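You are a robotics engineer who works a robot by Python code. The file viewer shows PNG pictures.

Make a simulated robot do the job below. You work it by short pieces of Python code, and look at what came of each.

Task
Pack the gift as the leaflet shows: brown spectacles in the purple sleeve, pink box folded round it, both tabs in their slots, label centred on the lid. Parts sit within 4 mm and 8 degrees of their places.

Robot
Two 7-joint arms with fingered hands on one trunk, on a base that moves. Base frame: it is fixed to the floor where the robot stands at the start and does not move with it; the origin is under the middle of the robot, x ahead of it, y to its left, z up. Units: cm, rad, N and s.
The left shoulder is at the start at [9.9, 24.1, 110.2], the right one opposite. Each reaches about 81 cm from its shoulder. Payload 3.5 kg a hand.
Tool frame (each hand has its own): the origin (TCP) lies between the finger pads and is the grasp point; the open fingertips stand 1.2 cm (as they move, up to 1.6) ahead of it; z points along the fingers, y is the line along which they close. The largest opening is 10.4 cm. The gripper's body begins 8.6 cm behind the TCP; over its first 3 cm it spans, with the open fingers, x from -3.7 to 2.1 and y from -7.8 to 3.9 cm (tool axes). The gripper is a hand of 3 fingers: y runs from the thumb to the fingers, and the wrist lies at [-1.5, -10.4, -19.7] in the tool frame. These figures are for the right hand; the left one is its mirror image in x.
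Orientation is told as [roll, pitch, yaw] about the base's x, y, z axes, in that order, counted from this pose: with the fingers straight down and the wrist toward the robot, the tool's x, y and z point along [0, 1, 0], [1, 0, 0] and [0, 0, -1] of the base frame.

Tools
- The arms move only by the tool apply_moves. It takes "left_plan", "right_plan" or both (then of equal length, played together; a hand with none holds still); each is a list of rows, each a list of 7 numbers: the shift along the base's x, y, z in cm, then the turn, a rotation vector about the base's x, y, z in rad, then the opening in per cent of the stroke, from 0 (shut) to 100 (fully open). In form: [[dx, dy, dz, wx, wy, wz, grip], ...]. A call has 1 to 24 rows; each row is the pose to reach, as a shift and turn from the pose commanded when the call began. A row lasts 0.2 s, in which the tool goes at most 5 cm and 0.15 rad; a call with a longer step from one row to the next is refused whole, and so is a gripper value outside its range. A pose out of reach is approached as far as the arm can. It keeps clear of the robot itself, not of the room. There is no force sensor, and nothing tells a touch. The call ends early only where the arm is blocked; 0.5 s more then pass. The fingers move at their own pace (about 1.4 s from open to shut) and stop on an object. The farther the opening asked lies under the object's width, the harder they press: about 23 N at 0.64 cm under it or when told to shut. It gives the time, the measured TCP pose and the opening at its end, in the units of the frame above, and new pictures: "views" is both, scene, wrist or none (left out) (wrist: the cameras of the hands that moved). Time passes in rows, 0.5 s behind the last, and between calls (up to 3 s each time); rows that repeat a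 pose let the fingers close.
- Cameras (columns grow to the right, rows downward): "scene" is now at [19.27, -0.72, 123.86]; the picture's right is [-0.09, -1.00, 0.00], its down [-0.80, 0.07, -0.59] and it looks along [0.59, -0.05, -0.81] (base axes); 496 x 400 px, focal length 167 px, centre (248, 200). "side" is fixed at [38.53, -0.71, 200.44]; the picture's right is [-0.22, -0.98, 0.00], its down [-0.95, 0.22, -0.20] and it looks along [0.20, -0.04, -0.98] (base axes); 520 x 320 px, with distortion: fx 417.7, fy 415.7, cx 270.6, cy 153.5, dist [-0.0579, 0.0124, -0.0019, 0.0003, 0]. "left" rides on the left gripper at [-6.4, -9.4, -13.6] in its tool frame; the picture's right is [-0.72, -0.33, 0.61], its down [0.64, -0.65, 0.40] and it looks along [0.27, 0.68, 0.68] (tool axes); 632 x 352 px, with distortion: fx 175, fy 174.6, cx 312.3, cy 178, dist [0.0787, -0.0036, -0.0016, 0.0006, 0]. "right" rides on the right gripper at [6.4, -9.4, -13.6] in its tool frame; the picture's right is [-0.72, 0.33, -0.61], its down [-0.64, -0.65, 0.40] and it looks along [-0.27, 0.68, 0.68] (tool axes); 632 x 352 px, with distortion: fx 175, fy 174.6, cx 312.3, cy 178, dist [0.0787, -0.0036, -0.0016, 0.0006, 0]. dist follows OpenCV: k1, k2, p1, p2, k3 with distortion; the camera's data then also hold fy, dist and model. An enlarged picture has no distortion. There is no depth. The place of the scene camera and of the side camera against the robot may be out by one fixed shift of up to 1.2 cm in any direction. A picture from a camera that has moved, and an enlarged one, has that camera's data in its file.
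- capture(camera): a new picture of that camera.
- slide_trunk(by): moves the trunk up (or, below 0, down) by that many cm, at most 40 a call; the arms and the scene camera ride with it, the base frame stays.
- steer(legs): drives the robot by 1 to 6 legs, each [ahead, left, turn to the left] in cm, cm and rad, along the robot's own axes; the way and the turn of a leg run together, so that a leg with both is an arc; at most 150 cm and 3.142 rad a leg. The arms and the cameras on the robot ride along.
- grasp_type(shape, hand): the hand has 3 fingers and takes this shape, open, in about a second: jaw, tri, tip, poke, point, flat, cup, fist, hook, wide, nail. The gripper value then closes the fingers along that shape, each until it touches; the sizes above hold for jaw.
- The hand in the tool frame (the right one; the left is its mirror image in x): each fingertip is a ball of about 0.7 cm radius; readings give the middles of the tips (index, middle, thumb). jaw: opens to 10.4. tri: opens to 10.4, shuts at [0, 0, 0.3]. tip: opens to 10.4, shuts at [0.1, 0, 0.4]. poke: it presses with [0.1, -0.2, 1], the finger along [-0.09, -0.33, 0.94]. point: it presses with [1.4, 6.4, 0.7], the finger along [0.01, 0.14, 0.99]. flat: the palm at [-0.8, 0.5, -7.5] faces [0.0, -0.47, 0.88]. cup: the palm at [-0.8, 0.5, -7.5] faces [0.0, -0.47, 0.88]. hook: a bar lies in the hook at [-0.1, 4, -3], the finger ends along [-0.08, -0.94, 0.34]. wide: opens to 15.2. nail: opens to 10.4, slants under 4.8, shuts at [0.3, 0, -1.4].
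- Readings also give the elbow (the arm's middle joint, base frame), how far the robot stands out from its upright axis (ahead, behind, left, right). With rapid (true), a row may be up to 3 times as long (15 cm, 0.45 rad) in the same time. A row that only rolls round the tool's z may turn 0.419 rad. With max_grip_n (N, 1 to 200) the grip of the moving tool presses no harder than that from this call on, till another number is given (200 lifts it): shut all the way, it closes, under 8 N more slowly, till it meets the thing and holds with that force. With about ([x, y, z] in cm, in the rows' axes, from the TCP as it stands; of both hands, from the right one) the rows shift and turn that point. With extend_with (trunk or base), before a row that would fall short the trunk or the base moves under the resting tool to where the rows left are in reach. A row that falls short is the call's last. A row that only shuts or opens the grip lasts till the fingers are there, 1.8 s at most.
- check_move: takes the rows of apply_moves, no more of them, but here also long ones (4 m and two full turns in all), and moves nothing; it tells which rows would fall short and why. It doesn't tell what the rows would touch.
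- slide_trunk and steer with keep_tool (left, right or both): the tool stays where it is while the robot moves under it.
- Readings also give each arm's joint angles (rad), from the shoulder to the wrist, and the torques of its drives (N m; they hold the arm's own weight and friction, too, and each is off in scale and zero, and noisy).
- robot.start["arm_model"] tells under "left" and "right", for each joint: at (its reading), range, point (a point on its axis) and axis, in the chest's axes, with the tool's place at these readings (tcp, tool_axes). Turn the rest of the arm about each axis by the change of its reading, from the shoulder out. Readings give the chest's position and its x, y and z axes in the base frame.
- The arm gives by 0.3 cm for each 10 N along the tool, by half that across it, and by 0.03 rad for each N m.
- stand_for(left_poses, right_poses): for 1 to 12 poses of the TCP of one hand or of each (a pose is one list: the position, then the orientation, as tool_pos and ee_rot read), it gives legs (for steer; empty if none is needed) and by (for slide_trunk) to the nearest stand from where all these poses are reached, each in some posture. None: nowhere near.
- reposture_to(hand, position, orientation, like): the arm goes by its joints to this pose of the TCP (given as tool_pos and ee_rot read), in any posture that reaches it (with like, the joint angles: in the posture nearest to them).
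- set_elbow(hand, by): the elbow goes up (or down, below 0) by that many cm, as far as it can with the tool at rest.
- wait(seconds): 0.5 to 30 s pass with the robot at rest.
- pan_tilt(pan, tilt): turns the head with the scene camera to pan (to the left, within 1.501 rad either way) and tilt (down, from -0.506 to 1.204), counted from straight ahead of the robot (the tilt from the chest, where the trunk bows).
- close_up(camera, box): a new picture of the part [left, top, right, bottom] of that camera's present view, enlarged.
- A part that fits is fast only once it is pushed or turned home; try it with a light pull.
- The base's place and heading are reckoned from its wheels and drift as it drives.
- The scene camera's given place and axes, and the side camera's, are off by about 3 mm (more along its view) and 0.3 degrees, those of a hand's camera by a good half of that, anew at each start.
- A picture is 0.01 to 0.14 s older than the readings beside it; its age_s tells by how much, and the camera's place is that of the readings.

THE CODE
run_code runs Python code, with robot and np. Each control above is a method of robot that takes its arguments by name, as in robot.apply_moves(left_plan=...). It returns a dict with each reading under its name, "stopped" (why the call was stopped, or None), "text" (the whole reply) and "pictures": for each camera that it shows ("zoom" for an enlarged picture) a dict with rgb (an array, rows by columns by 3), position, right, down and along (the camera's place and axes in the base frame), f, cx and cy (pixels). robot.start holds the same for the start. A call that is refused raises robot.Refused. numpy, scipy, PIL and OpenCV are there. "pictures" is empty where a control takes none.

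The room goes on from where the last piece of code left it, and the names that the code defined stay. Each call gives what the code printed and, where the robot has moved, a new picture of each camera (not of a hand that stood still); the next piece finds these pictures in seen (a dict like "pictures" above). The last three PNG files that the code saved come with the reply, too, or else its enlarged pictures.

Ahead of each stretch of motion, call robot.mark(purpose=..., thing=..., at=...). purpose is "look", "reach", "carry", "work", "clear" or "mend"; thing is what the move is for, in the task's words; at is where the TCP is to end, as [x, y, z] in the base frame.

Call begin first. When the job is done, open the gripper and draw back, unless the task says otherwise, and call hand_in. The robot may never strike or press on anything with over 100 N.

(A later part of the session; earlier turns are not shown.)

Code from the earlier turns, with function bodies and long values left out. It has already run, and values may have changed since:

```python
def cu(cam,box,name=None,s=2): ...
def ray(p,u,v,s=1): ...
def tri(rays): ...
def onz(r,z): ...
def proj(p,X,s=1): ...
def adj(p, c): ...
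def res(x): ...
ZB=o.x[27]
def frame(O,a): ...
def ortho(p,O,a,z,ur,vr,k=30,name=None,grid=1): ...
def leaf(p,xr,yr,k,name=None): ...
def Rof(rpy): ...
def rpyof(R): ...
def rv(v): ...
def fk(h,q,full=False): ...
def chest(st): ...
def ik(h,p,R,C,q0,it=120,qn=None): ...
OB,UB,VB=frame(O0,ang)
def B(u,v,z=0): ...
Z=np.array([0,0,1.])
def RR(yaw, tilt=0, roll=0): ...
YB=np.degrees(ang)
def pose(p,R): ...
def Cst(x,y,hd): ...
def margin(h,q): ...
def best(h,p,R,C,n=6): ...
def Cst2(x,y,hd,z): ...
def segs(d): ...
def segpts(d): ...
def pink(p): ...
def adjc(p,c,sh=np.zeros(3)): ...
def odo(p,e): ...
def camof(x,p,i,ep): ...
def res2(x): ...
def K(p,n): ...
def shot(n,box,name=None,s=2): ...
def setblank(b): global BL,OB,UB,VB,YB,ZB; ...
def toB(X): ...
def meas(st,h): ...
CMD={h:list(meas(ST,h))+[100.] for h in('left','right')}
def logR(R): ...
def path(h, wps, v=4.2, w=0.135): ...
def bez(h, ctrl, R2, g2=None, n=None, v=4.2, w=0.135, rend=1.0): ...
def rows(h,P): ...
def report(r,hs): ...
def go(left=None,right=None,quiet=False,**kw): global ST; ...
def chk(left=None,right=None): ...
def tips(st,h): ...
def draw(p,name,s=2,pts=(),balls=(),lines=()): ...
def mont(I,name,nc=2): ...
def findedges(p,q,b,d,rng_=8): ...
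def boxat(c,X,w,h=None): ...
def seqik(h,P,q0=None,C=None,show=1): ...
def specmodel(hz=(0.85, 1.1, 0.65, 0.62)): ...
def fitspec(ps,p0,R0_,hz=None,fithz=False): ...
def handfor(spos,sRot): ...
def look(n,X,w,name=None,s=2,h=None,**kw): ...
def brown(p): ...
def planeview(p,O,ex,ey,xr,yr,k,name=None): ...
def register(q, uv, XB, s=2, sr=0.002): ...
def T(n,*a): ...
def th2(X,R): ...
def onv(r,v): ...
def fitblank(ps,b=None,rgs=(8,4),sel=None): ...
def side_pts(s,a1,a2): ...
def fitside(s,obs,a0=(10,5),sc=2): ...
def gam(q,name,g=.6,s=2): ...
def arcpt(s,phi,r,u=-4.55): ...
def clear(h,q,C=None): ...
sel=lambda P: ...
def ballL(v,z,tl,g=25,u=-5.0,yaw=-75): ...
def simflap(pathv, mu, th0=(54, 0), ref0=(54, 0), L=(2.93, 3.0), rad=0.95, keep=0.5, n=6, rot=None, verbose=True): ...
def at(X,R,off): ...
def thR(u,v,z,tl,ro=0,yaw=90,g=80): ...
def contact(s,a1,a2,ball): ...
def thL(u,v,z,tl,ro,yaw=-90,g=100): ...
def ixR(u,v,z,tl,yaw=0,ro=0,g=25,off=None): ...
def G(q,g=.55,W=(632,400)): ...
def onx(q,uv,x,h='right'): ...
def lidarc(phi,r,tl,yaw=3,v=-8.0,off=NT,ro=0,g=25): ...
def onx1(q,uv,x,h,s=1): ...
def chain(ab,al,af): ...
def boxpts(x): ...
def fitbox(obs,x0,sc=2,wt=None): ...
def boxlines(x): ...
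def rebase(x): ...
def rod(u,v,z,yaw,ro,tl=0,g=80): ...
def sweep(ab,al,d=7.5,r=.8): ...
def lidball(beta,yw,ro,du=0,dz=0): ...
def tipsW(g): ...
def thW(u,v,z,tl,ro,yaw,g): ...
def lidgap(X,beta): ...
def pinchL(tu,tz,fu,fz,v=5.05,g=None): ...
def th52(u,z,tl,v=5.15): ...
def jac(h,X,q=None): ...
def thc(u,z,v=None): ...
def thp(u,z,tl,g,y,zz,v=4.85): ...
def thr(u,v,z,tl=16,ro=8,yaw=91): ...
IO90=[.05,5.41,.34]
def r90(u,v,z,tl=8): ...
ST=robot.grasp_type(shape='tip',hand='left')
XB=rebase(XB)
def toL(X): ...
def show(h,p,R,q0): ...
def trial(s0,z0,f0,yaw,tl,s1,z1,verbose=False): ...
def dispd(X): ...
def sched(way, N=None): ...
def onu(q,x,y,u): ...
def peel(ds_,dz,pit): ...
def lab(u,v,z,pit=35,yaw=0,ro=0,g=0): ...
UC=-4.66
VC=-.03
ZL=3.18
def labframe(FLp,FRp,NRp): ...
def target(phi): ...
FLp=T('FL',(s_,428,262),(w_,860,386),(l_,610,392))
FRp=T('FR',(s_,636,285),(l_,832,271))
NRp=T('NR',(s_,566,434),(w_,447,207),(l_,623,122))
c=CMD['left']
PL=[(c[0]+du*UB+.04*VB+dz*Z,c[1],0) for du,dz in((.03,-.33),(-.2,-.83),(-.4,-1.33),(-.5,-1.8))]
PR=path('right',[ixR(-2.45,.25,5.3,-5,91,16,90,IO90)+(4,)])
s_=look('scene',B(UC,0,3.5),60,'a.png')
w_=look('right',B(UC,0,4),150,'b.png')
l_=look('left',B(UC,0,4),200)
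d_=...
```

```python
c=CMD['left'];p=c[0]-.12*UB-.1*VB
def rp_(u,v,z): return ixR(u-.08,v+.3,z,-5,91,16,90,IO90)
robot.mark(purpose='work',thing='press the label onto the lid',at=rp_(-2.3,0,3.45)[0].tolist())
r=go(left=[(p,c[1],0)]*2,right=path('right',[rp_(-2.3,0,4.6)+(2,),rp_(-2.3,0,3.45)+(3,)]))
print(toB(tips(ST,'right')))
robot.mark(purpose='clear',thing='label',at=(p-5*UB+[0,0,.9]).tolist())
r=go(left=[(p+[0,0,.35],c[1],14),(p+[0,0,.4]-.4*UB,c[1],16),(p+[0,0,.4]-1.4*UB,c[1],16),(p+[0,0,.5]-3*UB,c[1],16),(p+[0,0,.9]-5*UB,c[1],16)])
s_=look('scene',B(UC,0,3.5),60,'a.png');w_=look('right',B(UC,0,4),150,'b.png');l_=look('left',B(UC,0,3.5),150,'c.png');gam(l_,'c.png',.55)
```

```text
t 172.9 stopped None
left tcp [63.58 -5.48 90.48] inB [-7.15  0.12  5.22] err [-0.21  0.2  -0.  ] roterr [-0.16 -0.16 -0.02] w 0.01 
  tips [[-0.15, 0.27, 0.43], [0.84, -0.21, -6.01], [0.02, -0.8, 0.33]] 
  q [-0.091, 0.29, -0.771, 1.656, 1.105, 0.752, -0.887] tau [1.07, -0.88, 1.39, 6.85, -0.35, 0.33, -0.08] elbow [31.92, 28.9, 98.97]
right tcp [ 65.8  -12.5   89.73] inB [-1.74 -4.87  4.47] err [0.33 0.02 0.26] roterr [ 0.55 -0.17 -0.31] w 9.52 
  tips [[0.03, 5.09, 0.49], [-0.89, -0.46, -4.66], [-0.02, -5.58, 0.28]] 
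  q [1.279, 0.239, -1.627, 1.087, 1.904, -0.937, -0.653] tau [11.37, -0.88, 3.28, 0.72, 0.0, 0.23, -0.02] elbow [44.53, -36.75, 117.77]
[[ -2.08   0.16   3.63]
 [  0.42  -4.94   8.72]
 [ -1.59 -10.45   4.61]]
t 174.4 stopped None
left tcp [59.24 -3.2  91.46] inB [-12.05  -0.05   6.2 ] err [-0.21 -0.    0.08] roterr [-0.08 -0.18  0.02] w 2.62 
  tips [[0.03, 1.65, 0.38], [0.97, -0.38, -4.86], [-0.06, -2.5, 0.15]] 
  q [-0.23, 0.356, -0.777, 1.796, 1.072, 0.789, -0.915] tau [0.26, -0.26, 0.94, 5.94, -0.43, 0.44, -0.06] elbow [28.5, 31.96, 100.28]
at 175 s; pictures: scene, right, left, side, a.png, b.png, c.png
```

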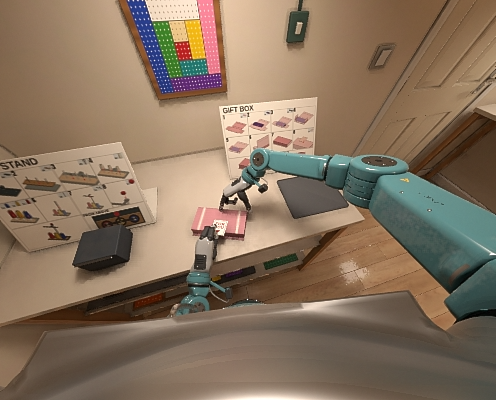

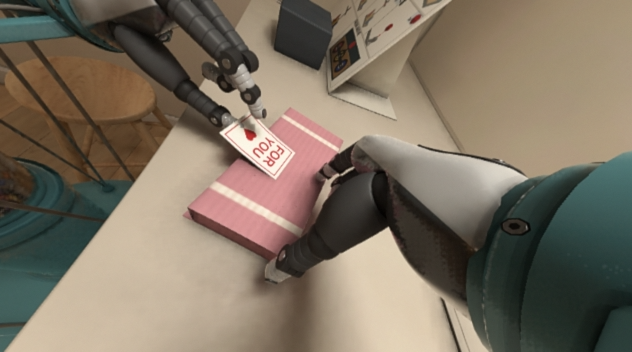

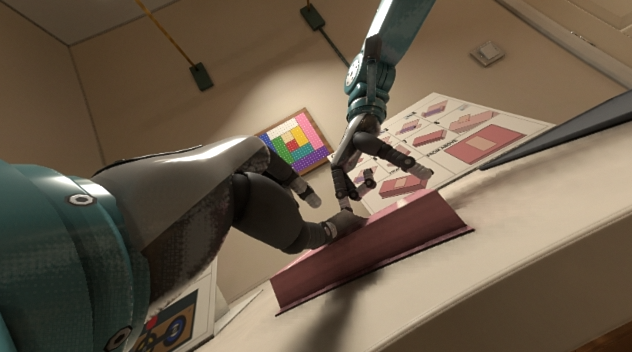

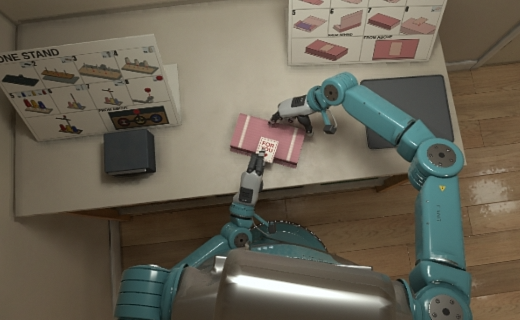

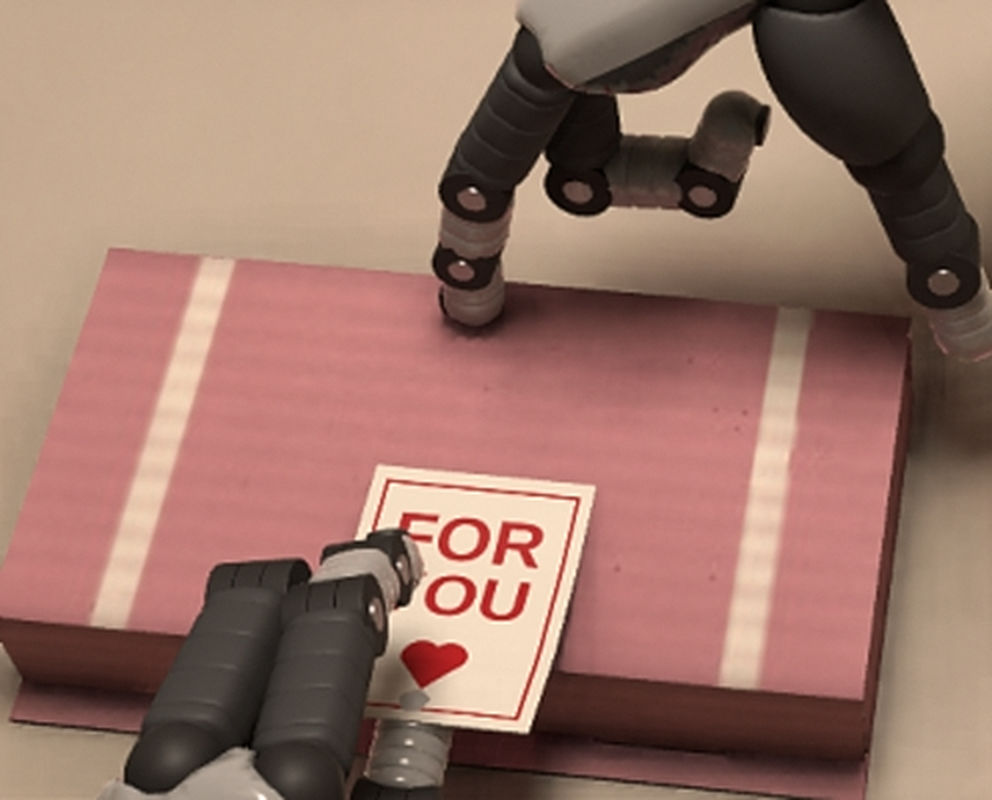

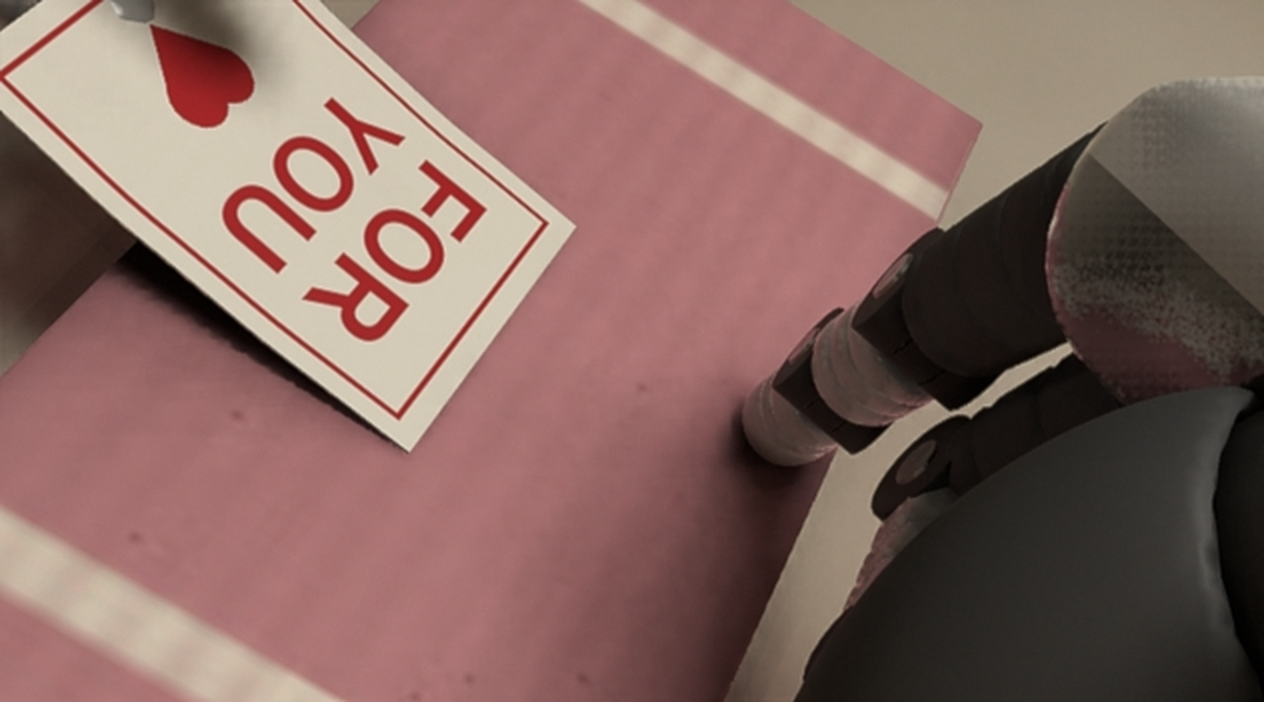

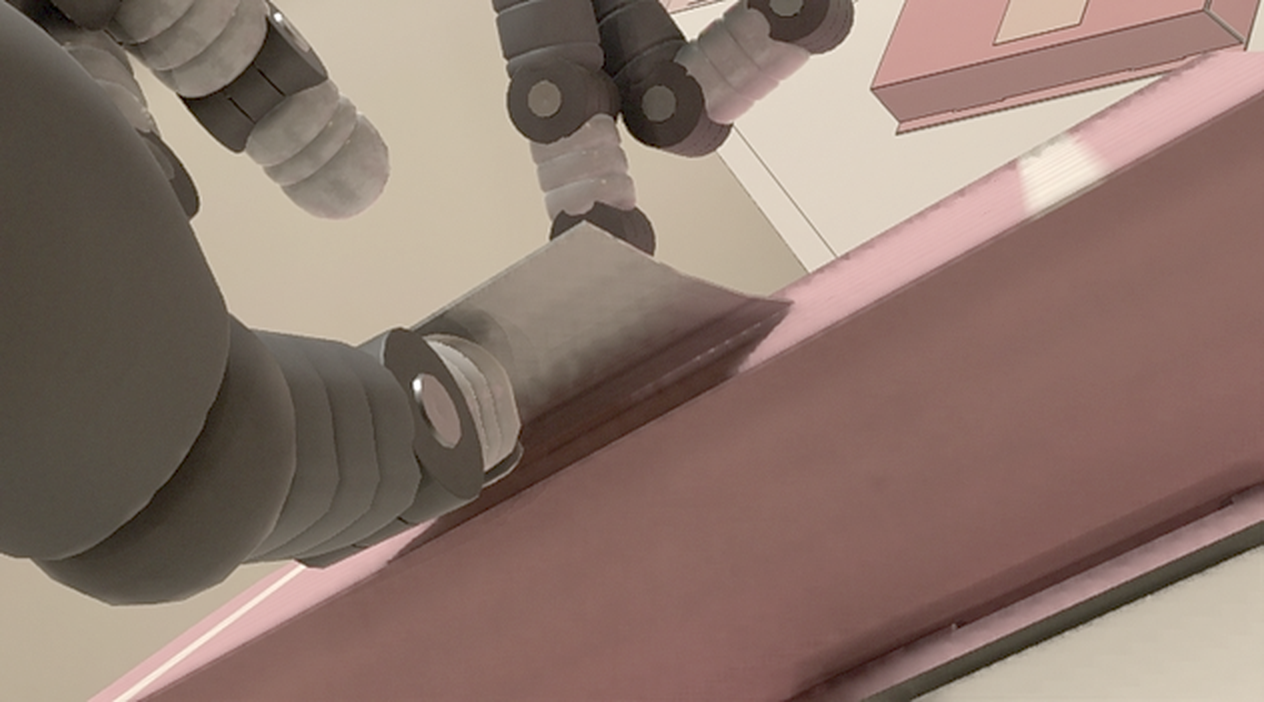

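```python
s_=look('scene',B(UC-1.5,0,3.2),70,'a.png');w_=look('right',B(-10,0,4.3),110,'b.png');d_=look('side',B(UC-2,0,3.2),90,'c.png')
print(toB(tips(ST,'left')),ST['left_fingertips'])
```

```text
[[-10.98   0.17   7.5 ]
 [-16.62   0.89   7.91]
 [-13.01  -0.4    3.92]] [[0.03, 1.65, 0.38], [0.97, -0.38, -4.86], [-0.06, -2.5, 0.15]]
at 175 s; pictures: a.png, b.png, c.png
```

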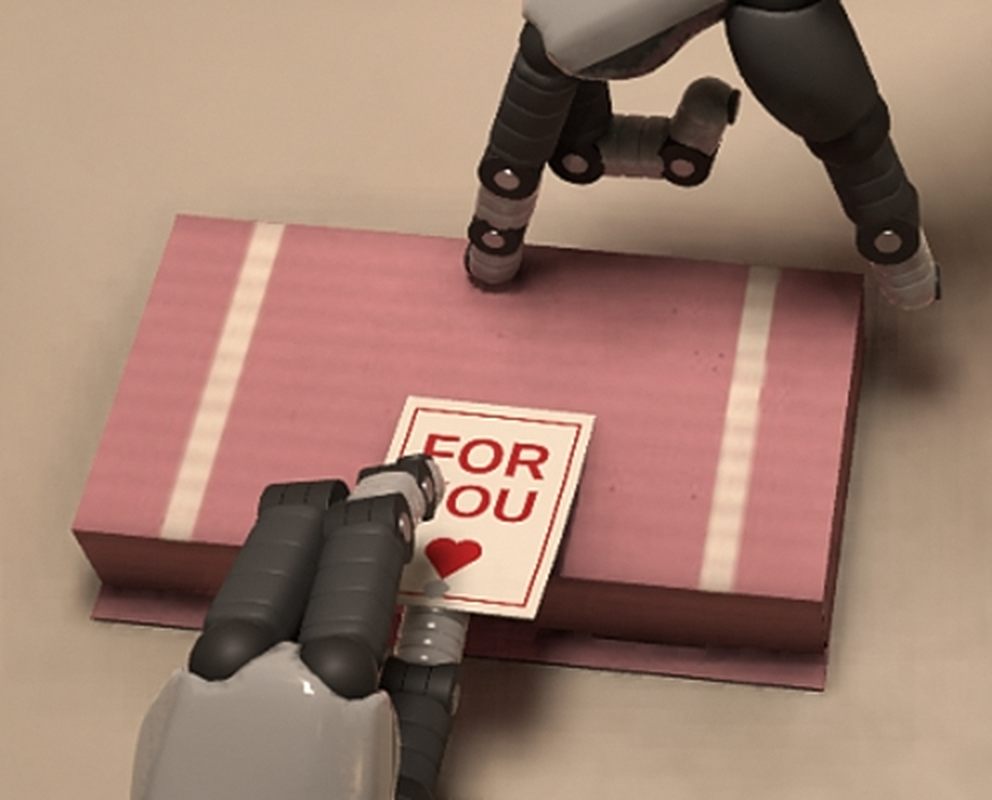

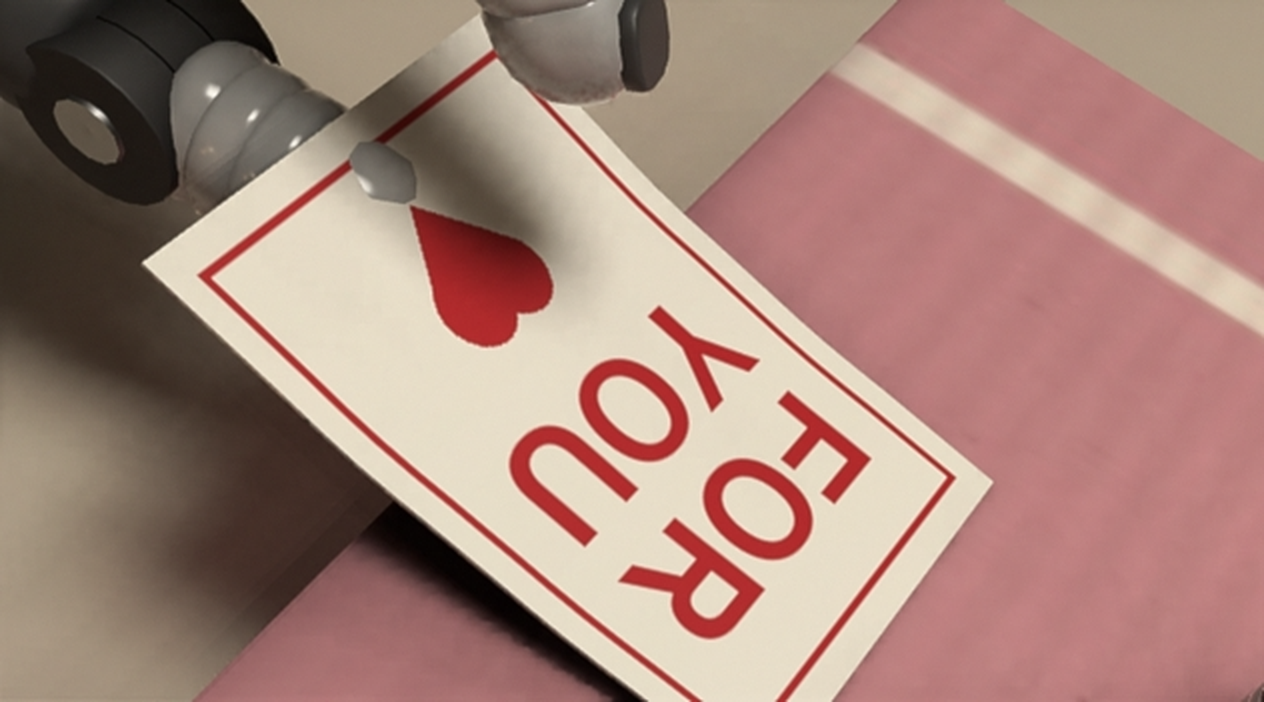

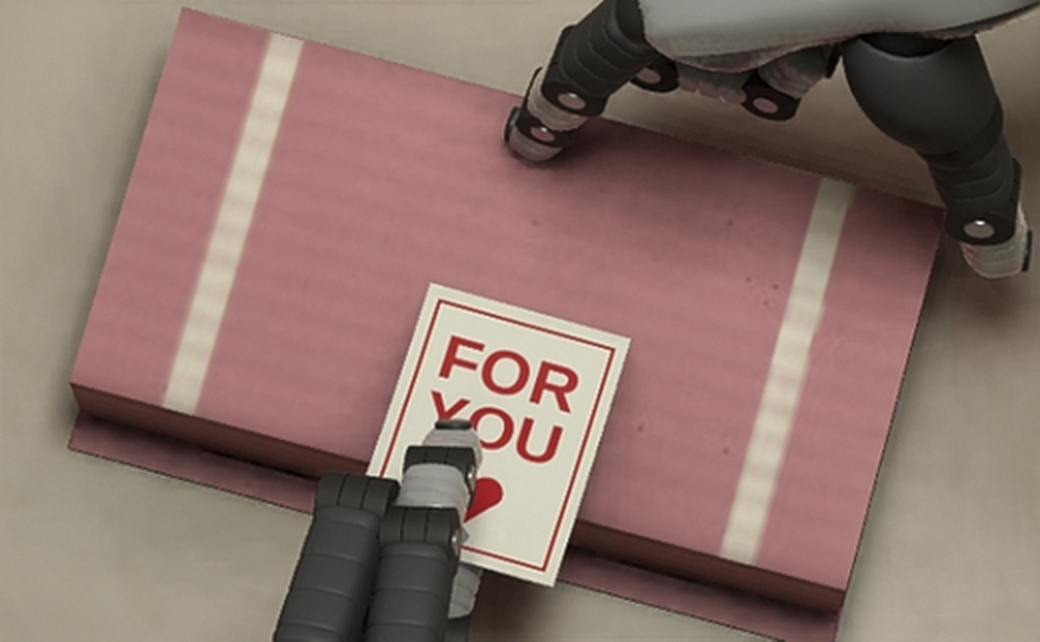

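```python
def lidfit(obs,z=ZL):
    # obs: (picture,{corner:pixel}); returns centre and yaw of the lid top in the box frame
    nom=dict(Lh1=(4.85,9.6),Rh1=(4.85,-9.6),Rh2=(-4.85,-9.6),Lh2=(-4.85,9.6));A=[];Q=[]
    for q,d in obs:
        for k,uv in d.items(): A.append(nom[k]);Q.append(toB(onz(ray(q,*uv,2),ZB+z))[:2])
    A=np.array(A);Q=np.array(Q);a=A-A.mean(0);b=Q-Q.mean(0);th=np.arctan2((a[:,0]*b[:,1]-a[:,1]*b[:,0]).sum(),(a*b).sum());Rm=np.array([[np.cos(th),-np.sin(th)],[np.sin(th),np.cos(th)]]);c=Q.mean(0)-Rm@A.mean(0)
    print('lid centre',c,'yaw',np.degrees(th).round(2),'res',(Q-A@Rm.T-c).round(2).tolist());return c,th
cl,th=lidfit([(s_,dict(Lh1=(177,214),Rh1=(863,274),Rh2=(823,603),Lh2=(72,530))),(d_,dict(Lh1=(183,8),Rh1=(946,207),Rh2=(846,589),Lh2=(69,383)))])
def relid(cl,th):
    global XB
    o=cl+4.67*np.array([np.cos(th),np.sin(th)]);XB=rebase(np.r_[o,np.degrees(th),XB[3:]]);print('origin',B(0,0,0),YB)
relid(cl,th);UC=-4.67;VC=0
print(toB(tips(ST,'left')),toB(tips(ST,'right')))
c=CMD['left'];PL=path('left',[(c[0]+[0,0,1.6]+.3*UB,None,16,2),(c[0]+[0,0,3.0]+3.2*UB,None,16,2)])
def rq(u,v,z,ro=26): return ixR(u-.2,v+.15,z,-5,91,ro,90,IO90)
PR=path('right',[(CMD['right'][0]+[0,0,1.5],None,90,2),rq(-.3,-3.8,6.2)+(2,)])
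r=chk(left=PL,right=PR+[rq(-2.3,1.67,3.1)]);assert 'every row' in r['text']
robot.mark(purpose='mend',thing='label: bring it back over its place',at=PL[-1][0].tolist())
r=go(left=PL,right=PR)
print(toB(tips(ST,'left')),toB(tips(ST,'right')))
s_=look('scene',B(UC,0,4),65,'a.png');w_=look('right',B(UC,0,5),150,'b.png');l_=look('left',B(UC,0,4),200,'c.png');d_=look('side',B(UC,0,4),90)
```

```text
lid centre [-6.12  0.41] yaw 1.79 res [[0.02, -0.01], [-0.02, 0.02], [-0.04, -0.02], [0.02, -0.03], [-0.02, -0.02], [0.02, 0.04], [0.03, 0.02], [-0.02, 0.01]]
origin [68.74 -7.93 85.26] -27.952901069613755
[[ -9.53  -0.08   7.5 ]
 [-15.15   0.81   7.91]
 [-11.58  -0.6    3.92]] [[ -0.78   0.23   3.65]
 [  1.5   -5.63   8.48]
 [ -0.65 -11.09   4.37]]
5 rows; every row is in reach
left fingertips at the last pose, as now bent (base frame): [[63.1, -4.9, 95.6], [58.7, -1.6, 96.0], [61.5, -4.5, 92.5]]
right fingertips at the last pose, as now bent (base frame): [[67.8, -5.0, 88.4], [68.0, -11.5, 92.9], [63.0, -15.2, 89.2]]
t 176.4 stopped None
left tcp [62.22 -4.66 94.46] inB [-7.29 -0.16  9.2 ] err [-0.05  0.04  0.08] roterr [-0.17 -0.22  0.04] w 2.03 
  tips [[0.03, 1.65, 0.38], [0.9, -0.4, -4.68], [0.02, -2.09, 0.33]] 
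  q [-0.199, 0.3, -0.702, 1.871, 1.166, 0.651, -1.037] tau [0.61, -0.01, 1.35, 6.86, -0.37, 0.32, -0.11] elbow [29.13, 30.24, 99.51]
right tcp [ 64.67 -16.04  92.3 ] inB [ 0.21 -9.07  7.04] err [ 0.16 -0.16  0.13] roterr [ 0.23 -0.25 -0.26] w 9.52 
  tips [[0.01, 5.13, 0.45], [-0.89, -0.46, -4.66], [-0.02, -5.58, 0.28]] 
  q [1.295, 0.25, -1.569, 0.925, 2.086, -1.185, -0.798] tau [14.94, -1.57, 4.44, 1.01, 0.57, -0.01, -0.01] elbow [44.49, -36.79, 117.7]
[[ -6.22   0.03  10.5 ]
 [-11.68   0.84  10.82]
 [ -7.92  -0.38   7.19]] [[ -0.26  -4.     6.27]
 [  3.05  -9.1   10.86]
 [  0.39 -14.65   7.19]]
at 177 s; pictures: scene, right, left, side, a.png, b.png, c.png
```

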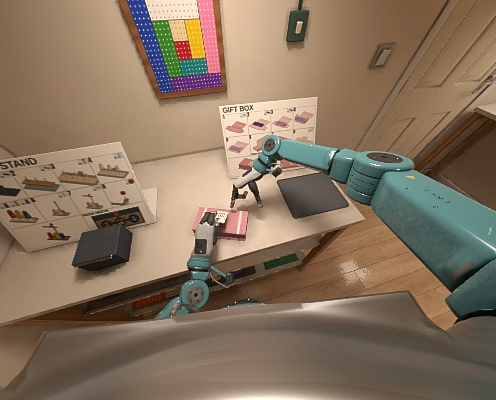

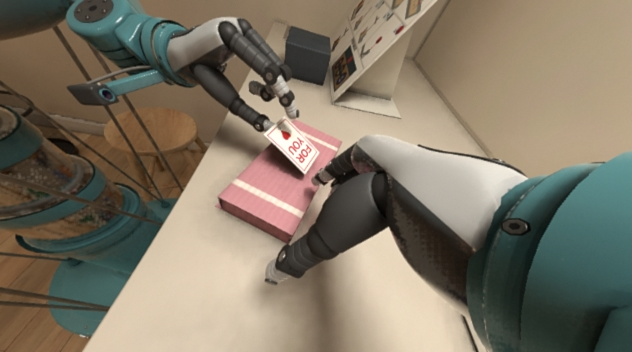

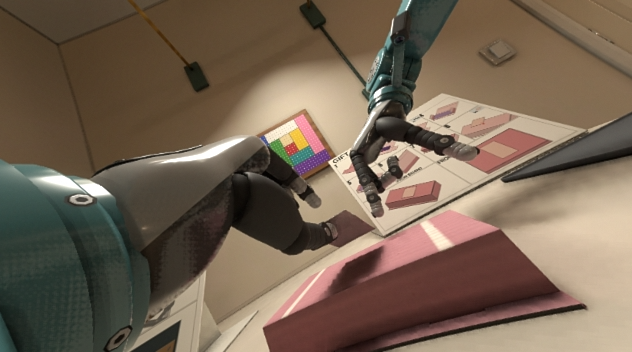

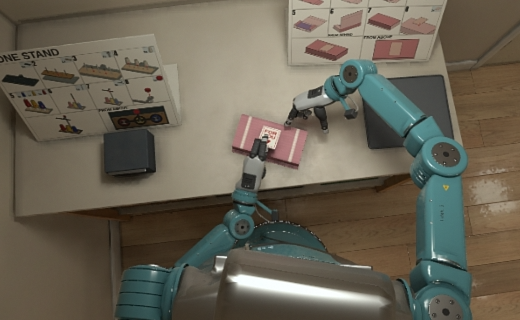

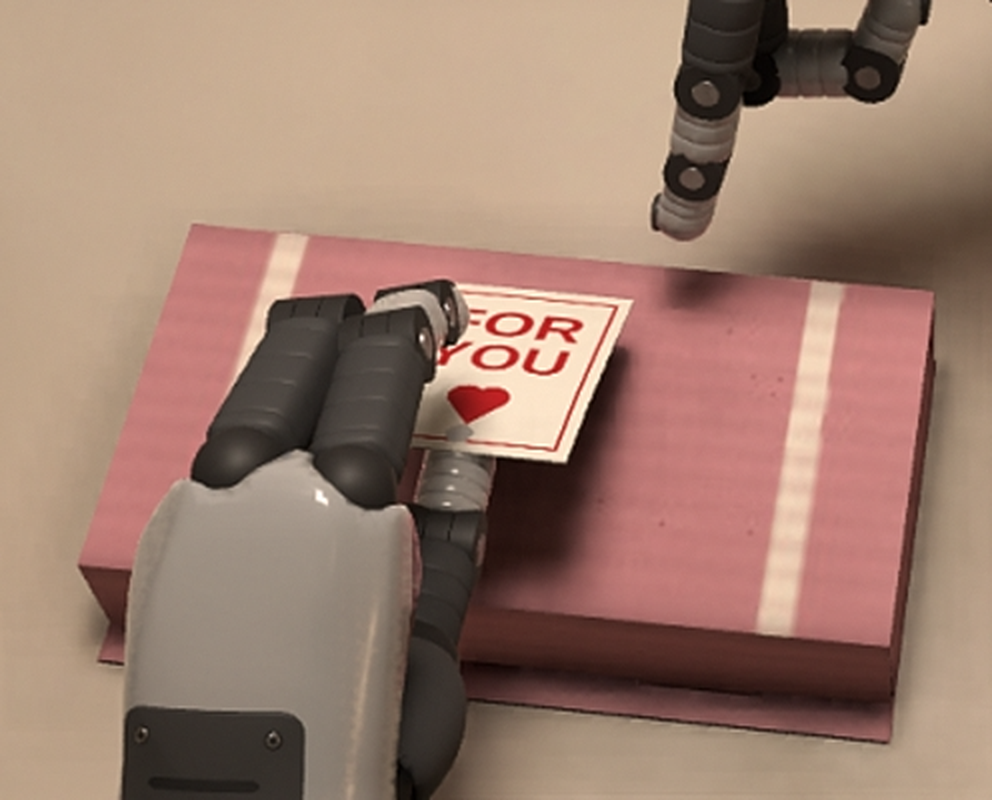

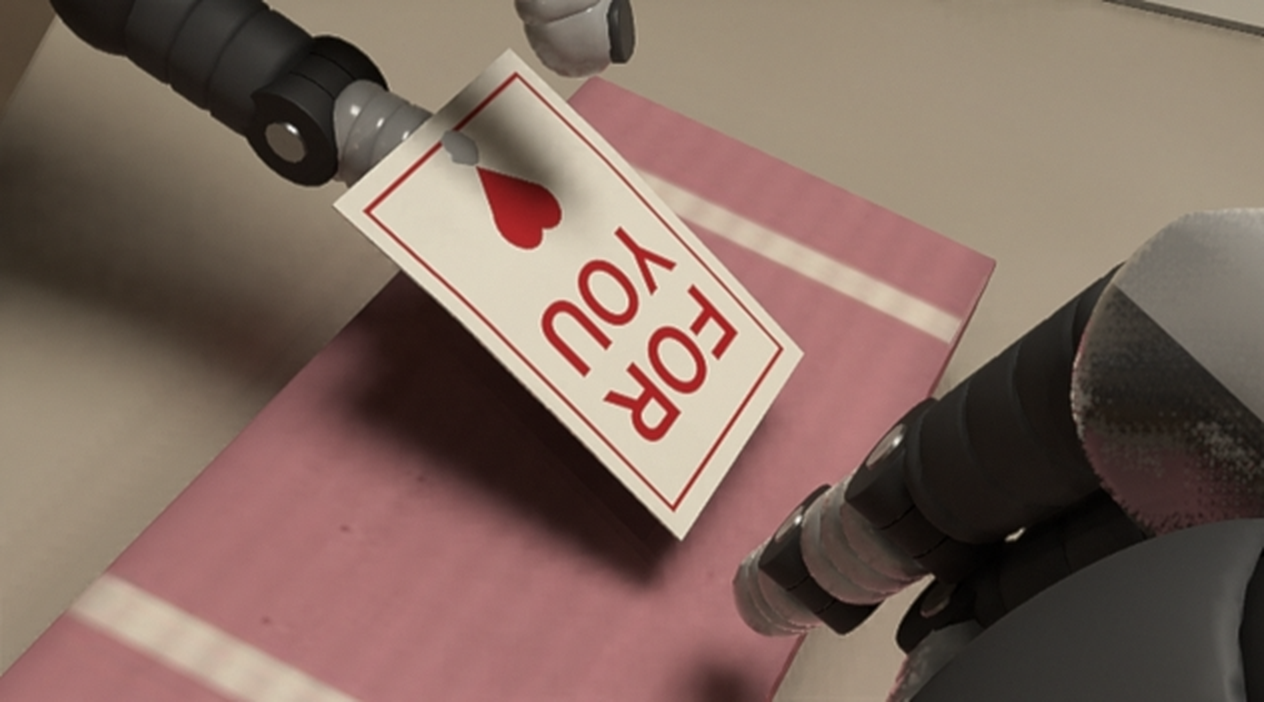

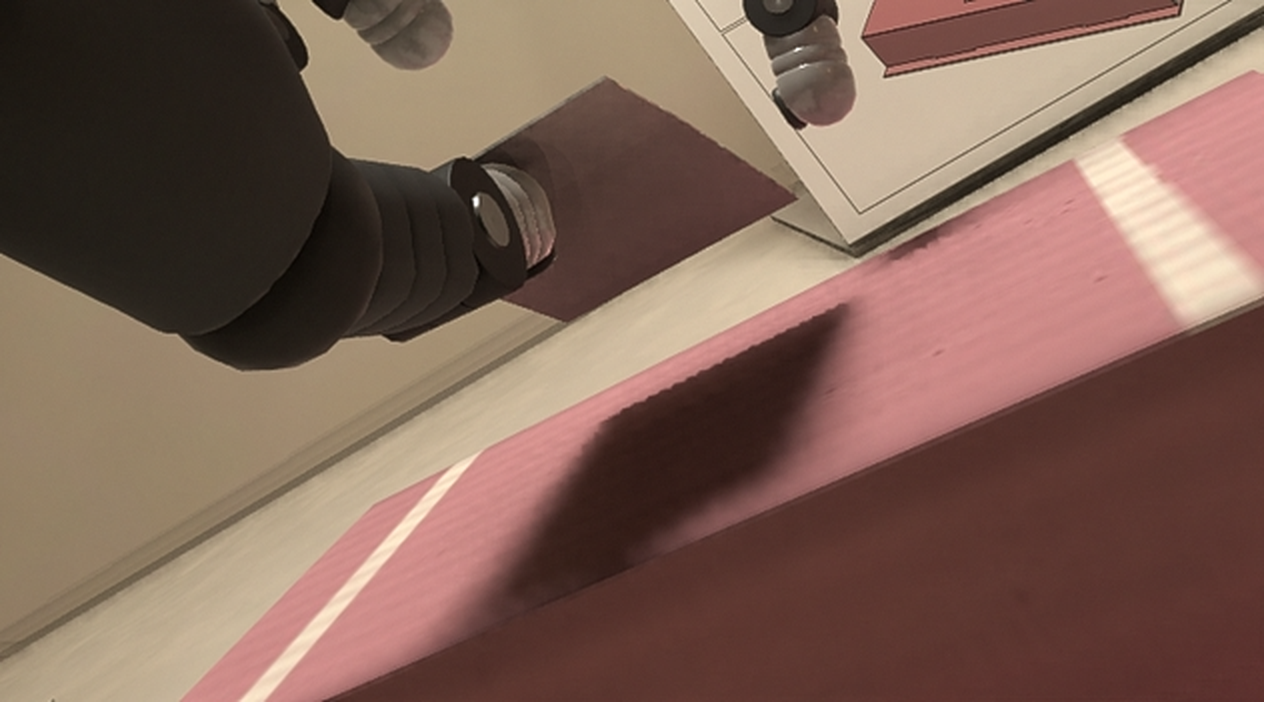

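```python
FLp=T('FL',(w_,804,354),(l_,564,322));FRp=T('FR',(s_,634,300),(w_,682,540),(l_,798,198));NRp=T('NR',(s_,566,464),(w_,333,204),(l_,606,76))
cl,th=lidfit([(s_,dict(Lh1=(192,224),Rh1=(935,292),Rh2=(890,647),Lh2=(78,565)))])
E0,M0=labframe(FLp,FRp,NRp);print(np.degrees(np.arcsin(-M0[2,0])),np.linalg.norm(FRp-NRp))
HA=(NRp+2.5*M0[:,1])+2.33*M0[:,0];print('hinge',toB(HA),'thumb rel hinge',(tips(ST,'left')[2]-HA)@M0)
pm,Rm_=meas(ST,'left');c=CMD['left']
def lay(phi,h,du=0,dv=0,u=None):
    dR=target(phi)@M0.T;th2=np.arcsin(min(1,h/2.33)) if h<.8 else None
    H=B(u+du,dv,ZL+.03+h);return (H+dR@(c[0]-HA),dR@c[1],16)
for phi,h,u in((38,2.87+.5,-1.17-3.67),(40,2.3,-1.17-4.03),(45,1.5,-1.17-4.38),(50,.8,-1.17-4.52),(55,.3,-1.17-4.64)):
    P=lay(phi,h,u=u);print(phi,toB(P[0]+np.array(ST['left_fingertips'])@P[1].T).round(2).tolist())
seqik('left',path('left',[lay(38,3.37,u=-4.84),lay(55,.3,u=-5.81)]),show=1)
```

```text
FL [-2.09  1.97  4.78] [0.02 0.02]
FR [-2.11 -3.05  4.82] [0.08 0.07 0.02]
NR [-8.4  -2.95  8.05] [0.08 0.07 0.05]
lid centre [-4.79 -0.56] yaw -0.38 res [[-0.01, 0.01], [-0.01, 0.0], [0.0, 0.0], [0.01, -0.01]]
27.128873030762172 7.072021108190034
hinge [-6.3  -0.48  6.96] thumb rel hinge [-1.55  0.08 -0.53]
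38 [[-4.04, 0.46, 9.96], [-9.34, 1.22, 11.33], [-6.35, 0.08, 7.03]]
40 [[-4.28, 0.46, 8.86], [-9.53, 1.22, 10.42], [-6.69, 0.08, 6.02]]
45 [[-4.35, 0.46, 7.96], [-9.44, 1.22, 9.97], [-6.99, 0.08, 5.34]]
50 [[-4.21, 0.46, 7.15], [-9.1, 1.22, 9.59], [-7.07, 0.08, 4.77]]
55 [[-4.06, 0.46, 6.5], [-8.72, 1.22, 9.37], [-7.12, 0.08, 4.38]]
0 [63.21 -4.94 94.27] [-0.25  0.21 -0.59  1.94  1.34  0.48 -1.27] m 0.58 e 0.00 0.000 elbow [27.13 28.45 99.09]
1 [64.15 -5.19 94.15] [-0.3   0.07 -0.46  1.99  1.67  0.31 -1.69] m 0.47 e 0.00 0.000 elbow [24.68 25.02 99.08]
2 [64.07 -5.15 93.14] [-0.27  0.09 -0.49  2.02  2.05  0.39 -2.05] m 0.49 e 0.00 0.000 elbow [25.58 25.48 98.9 ]
3 [63.99 -5.1  92.13] [-0.21  0.16 -0.56  2.05  2.25  0.55 -2.18] m 0.47 e 0.01 0.000 elbow [27.84 26.79 98.64]
4 [63.91 -5.06 91.12] [-0.15  0.2  -0.6   2.06  2.41  0.69 -2.27] m 0.45 e 0.00 0.000 elbow [29.68 27.22 98.47]
at 177 s; pictures: none, as the robot has not moved
```

```python
draw(d_,'a.png',lines=boxlines(XB));draw(w_,'b.png',lines=boxlines(XB))
```

```text
at 177 s; pictures: a.png, b.png
```

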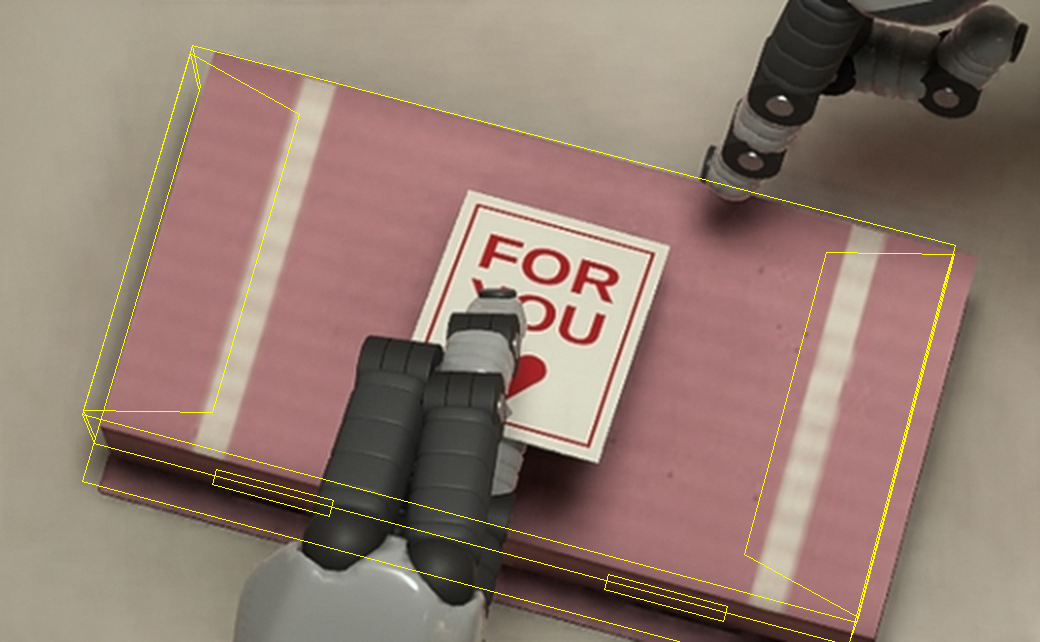

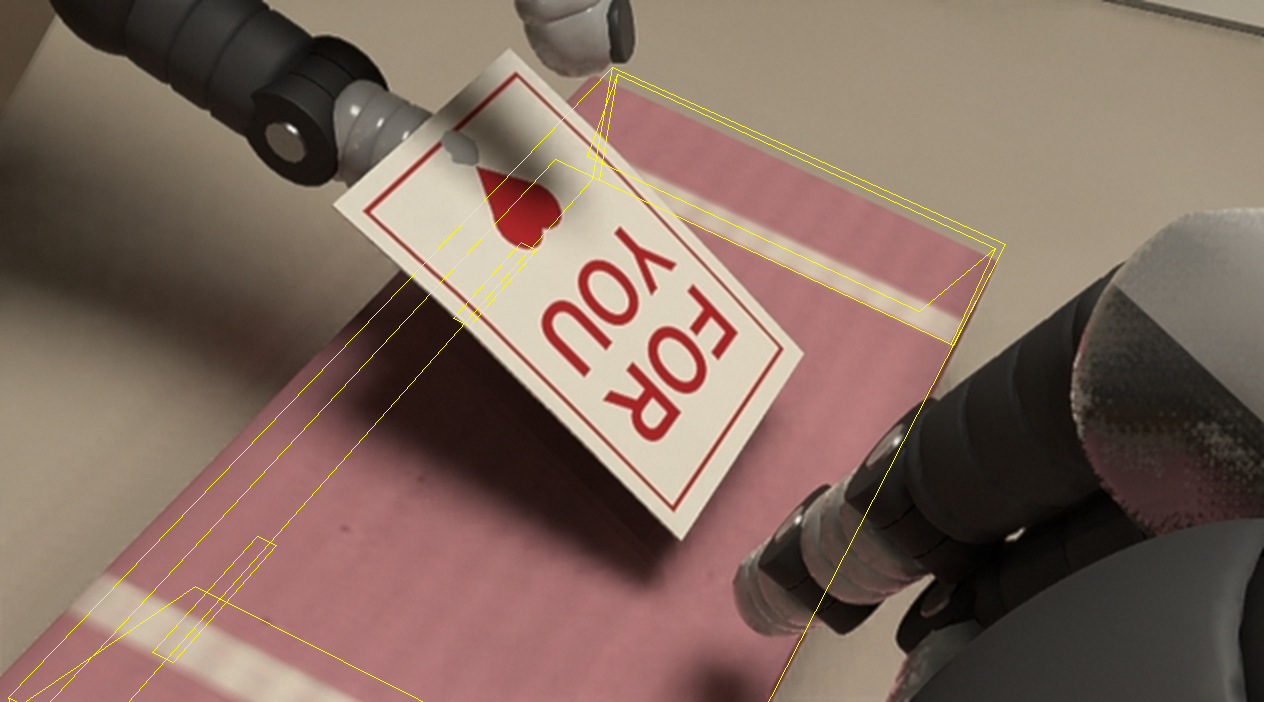

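```python
cl,th=lidfit([(s_,dict(Lh1=(192,224),Rh1=(935,292),Rh2=(890,647),Lh2=(78,565))),(d_,dict(Lh1=(215,53),Rh1=(977,257),Lh2=(100,427)))]);relid(cl,th)
robot.mark(purpose='reach',thing='label: finger to press it',at=B(-2.6,0,4.2).tolist())
ST=robot.grasp_type(shape='poke',hand='right');CMD['right'][2]=100;print(ST['right_fingertips'],ST['right_gripper_width'],ST['left_fingertips'],ST['left_gripper_width'])
w_=look('right',B(UC,-3,5),200,'b.png',pts=[FLp,FRp,NRp],balls=tips(ST,'right')[:1]);l_=look('left',B(UC,-3,6),250,'c.png',pts=[FLp,FRp,NRp],balls=tips(ST,'right')[:1])
```

```text
lid centre [-4.81 -0.55] yaw -0.32 res [[0.02, -0.0], [0.0, -0.0], [0.01, 0.0], [0.04, -0.01], [-0.03, -0.01], [-0.02, 0.02], [-0.03, 0.01]]
origin [68.34 -8.38 85.26] -28.27601706425264
[[0.2, 0.02, 0.26], [-0.91, -0.29, -4.26], [1.44, 0.21, -3.62]] 0.0 [[0.03, 1.65, 0.38], [0.9, -0.4, -4.68], [0.07, -2.13, 0.2]] 2.22
at 178 s; pictures: scene, right, side, b.png, c.png
```

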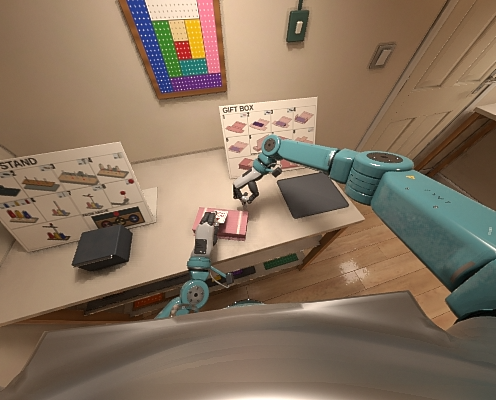

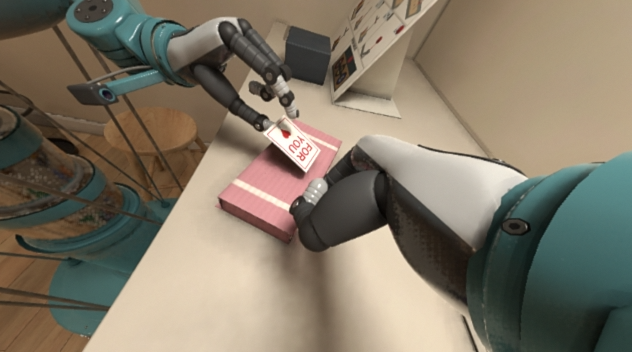

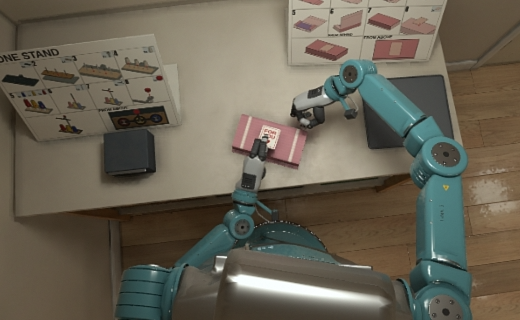

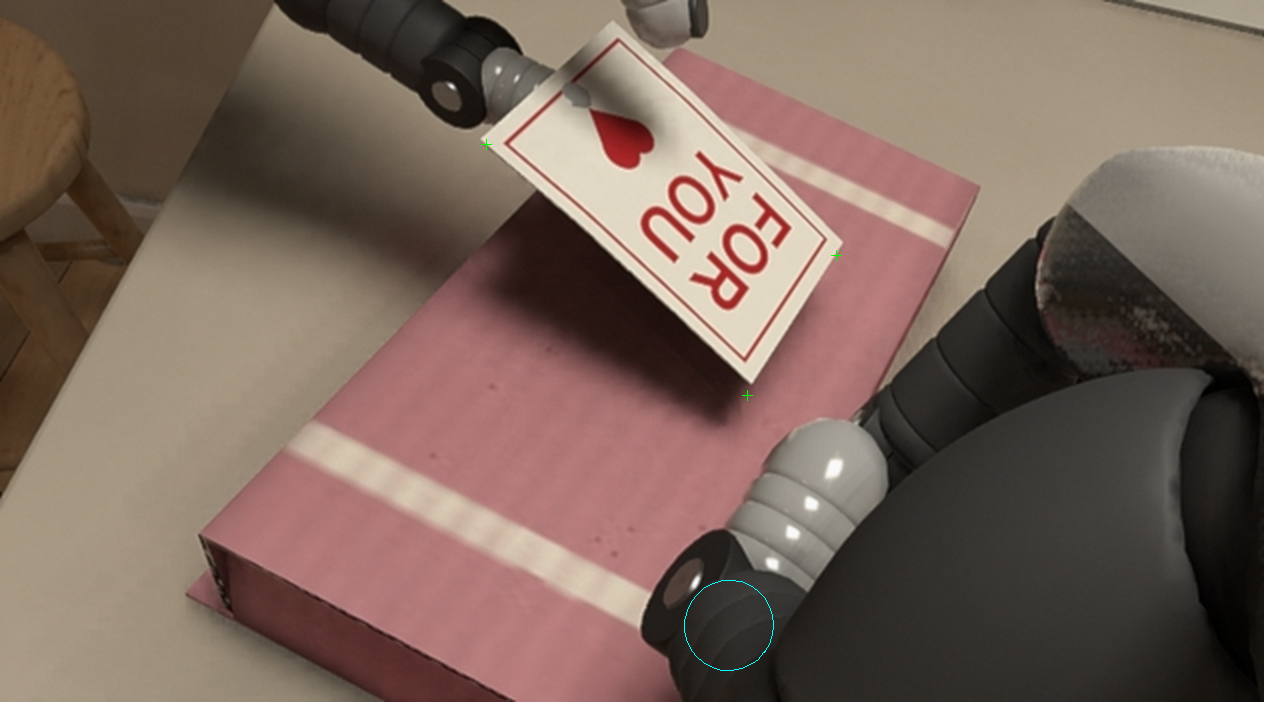

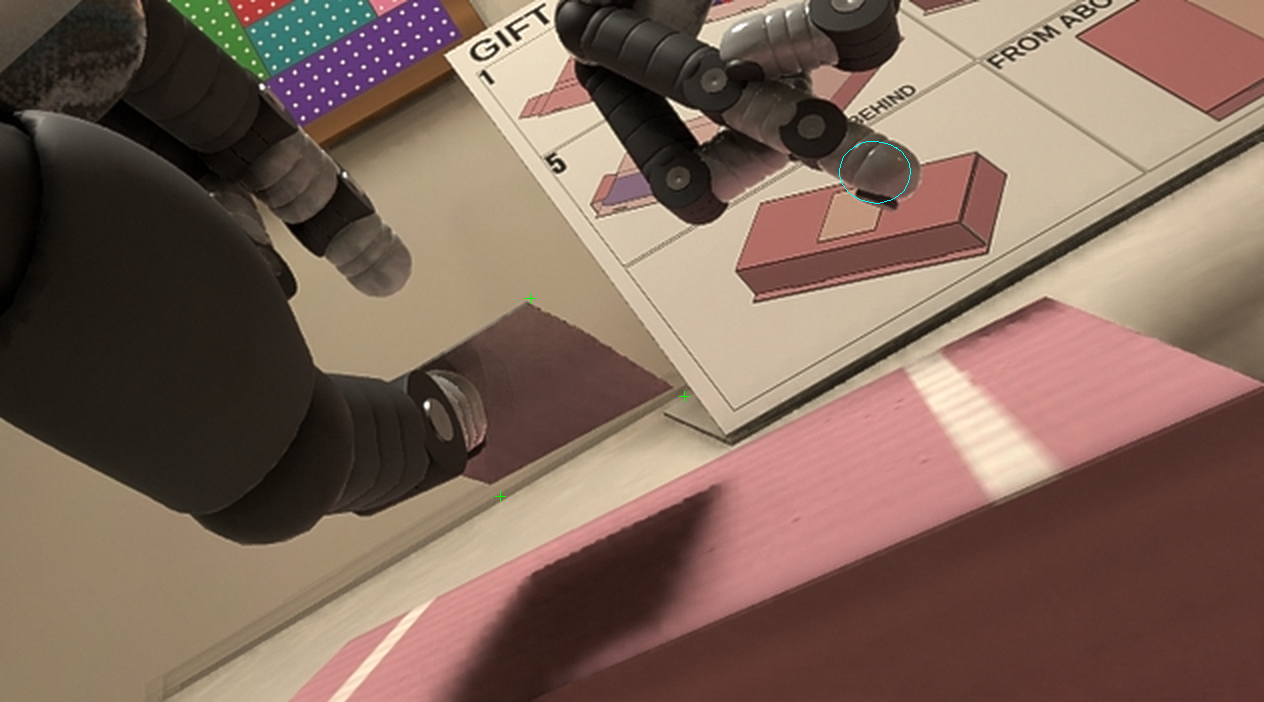

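```python
PK=np.array([.2,.02,.26])
def pk(u,v,z,tl=27,ro=18):
    R=RR(YB+91,tl,ro);return (at(B(u,v,z),R,PK),R,100)
c=CMD['left']
PL=path('left',[lay(38,3.35,u=-4.85)+(2,),lay(42,2.6,u=-4.98),lay(45,1.5,u=-5.55),lay(50,.8,u=-5.7),lay(55,.35,u=-5.81)])
PR=path('right',[pk(-1.3,-3.2,6.3,16,21)+(3,),pk(-2.5,-.1,5.3)+(3,)])
back=[(PL[-1][0]-k*UB+[0,0,k*.5],PL[-1][1],16) for k in(1,5)]
r=chk(left=PL+back,right=PR+[pk(-2.5,0,3.1)]);assert 'every row' in r['text']
robot.mark(purpose='mend',thing='label: lay it on the lid again',at=PL[-1][0].tolist())
r=go(left=PL,right=PR)
print(toB(tips(ST,'left')),toB(tips(ST,'right')))
s_=look('scene',B(UC,0,4),65,'a.png');w_=look('right',B(UC,0,4),170,'b.png');l_=look('left',B(UC,0,4),200,'c.png');d_=look('side',B(UC,0,4),90)
```

```text
8 rows; every row is in reach
left fingertips at the last pose, as now bent (base frame): [[60.4, -3.6, 94.3], [56.7, -0.7, 97.2], [57.5, -2.3, 92.3]]
right fingertips at the last pose, as now bent (base frame): [[66.2, -7.3, 88.3], [67.2, -10.4, 91.6], [65.4, -8.8, 92.0]]
t 180.1 stopped None
left tcp [63.41 -5.26 91.19] inB [-5.82  0.41  5.93] err [-0.11  0.22  0.02] roterr [-0.13 -0.02  0.09] w 2.18 
  tips [[0.03, 1.65, 0.38], [0.9, -0.4, -4.68], [0.02, -2.07, 0.32]] 
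  q [-0.103, 0.267, -0.682, 2.058, 2.36, 0.754, -2.15] tau [2.05, -0.15, 1.22, 6.93, -0.26, -0.49, -0.15] elbow [31.52, 28.65, 98.7]
right tcp [66.32 -7.69 90.87] inB [-2.1  -0.35  5.61] err [ 0.06 -0.17  0.16] roterr [ 0.1  -0.11 -0.16] w 0.0 
  tips [[0.2, 0.09, 0.33], [-0.88, -0.41, -4.7], [0.6, -0.31, -4.09]] 
  q [0.96, 0.349, -1.316, 1.204, 2.136, -0.682, -1.051] tau [12.46, -0.21, 4.55, 3.02, 0.57, 0.1, 0.06] elbow [38.81, -38.08, 110.43]
[[-4.26  0.6   6.57]
 [-8.93  1.36  9.43]
 [-7.31  0.21  4.47]] [[-2.37 -0.13  5.43]
 [ 0.   -2.83  9.14]
 [-1.56 -2.49  9.12]]
at 180 s; pictures: scene, right, left, side, a.png, b.png, c.png
```

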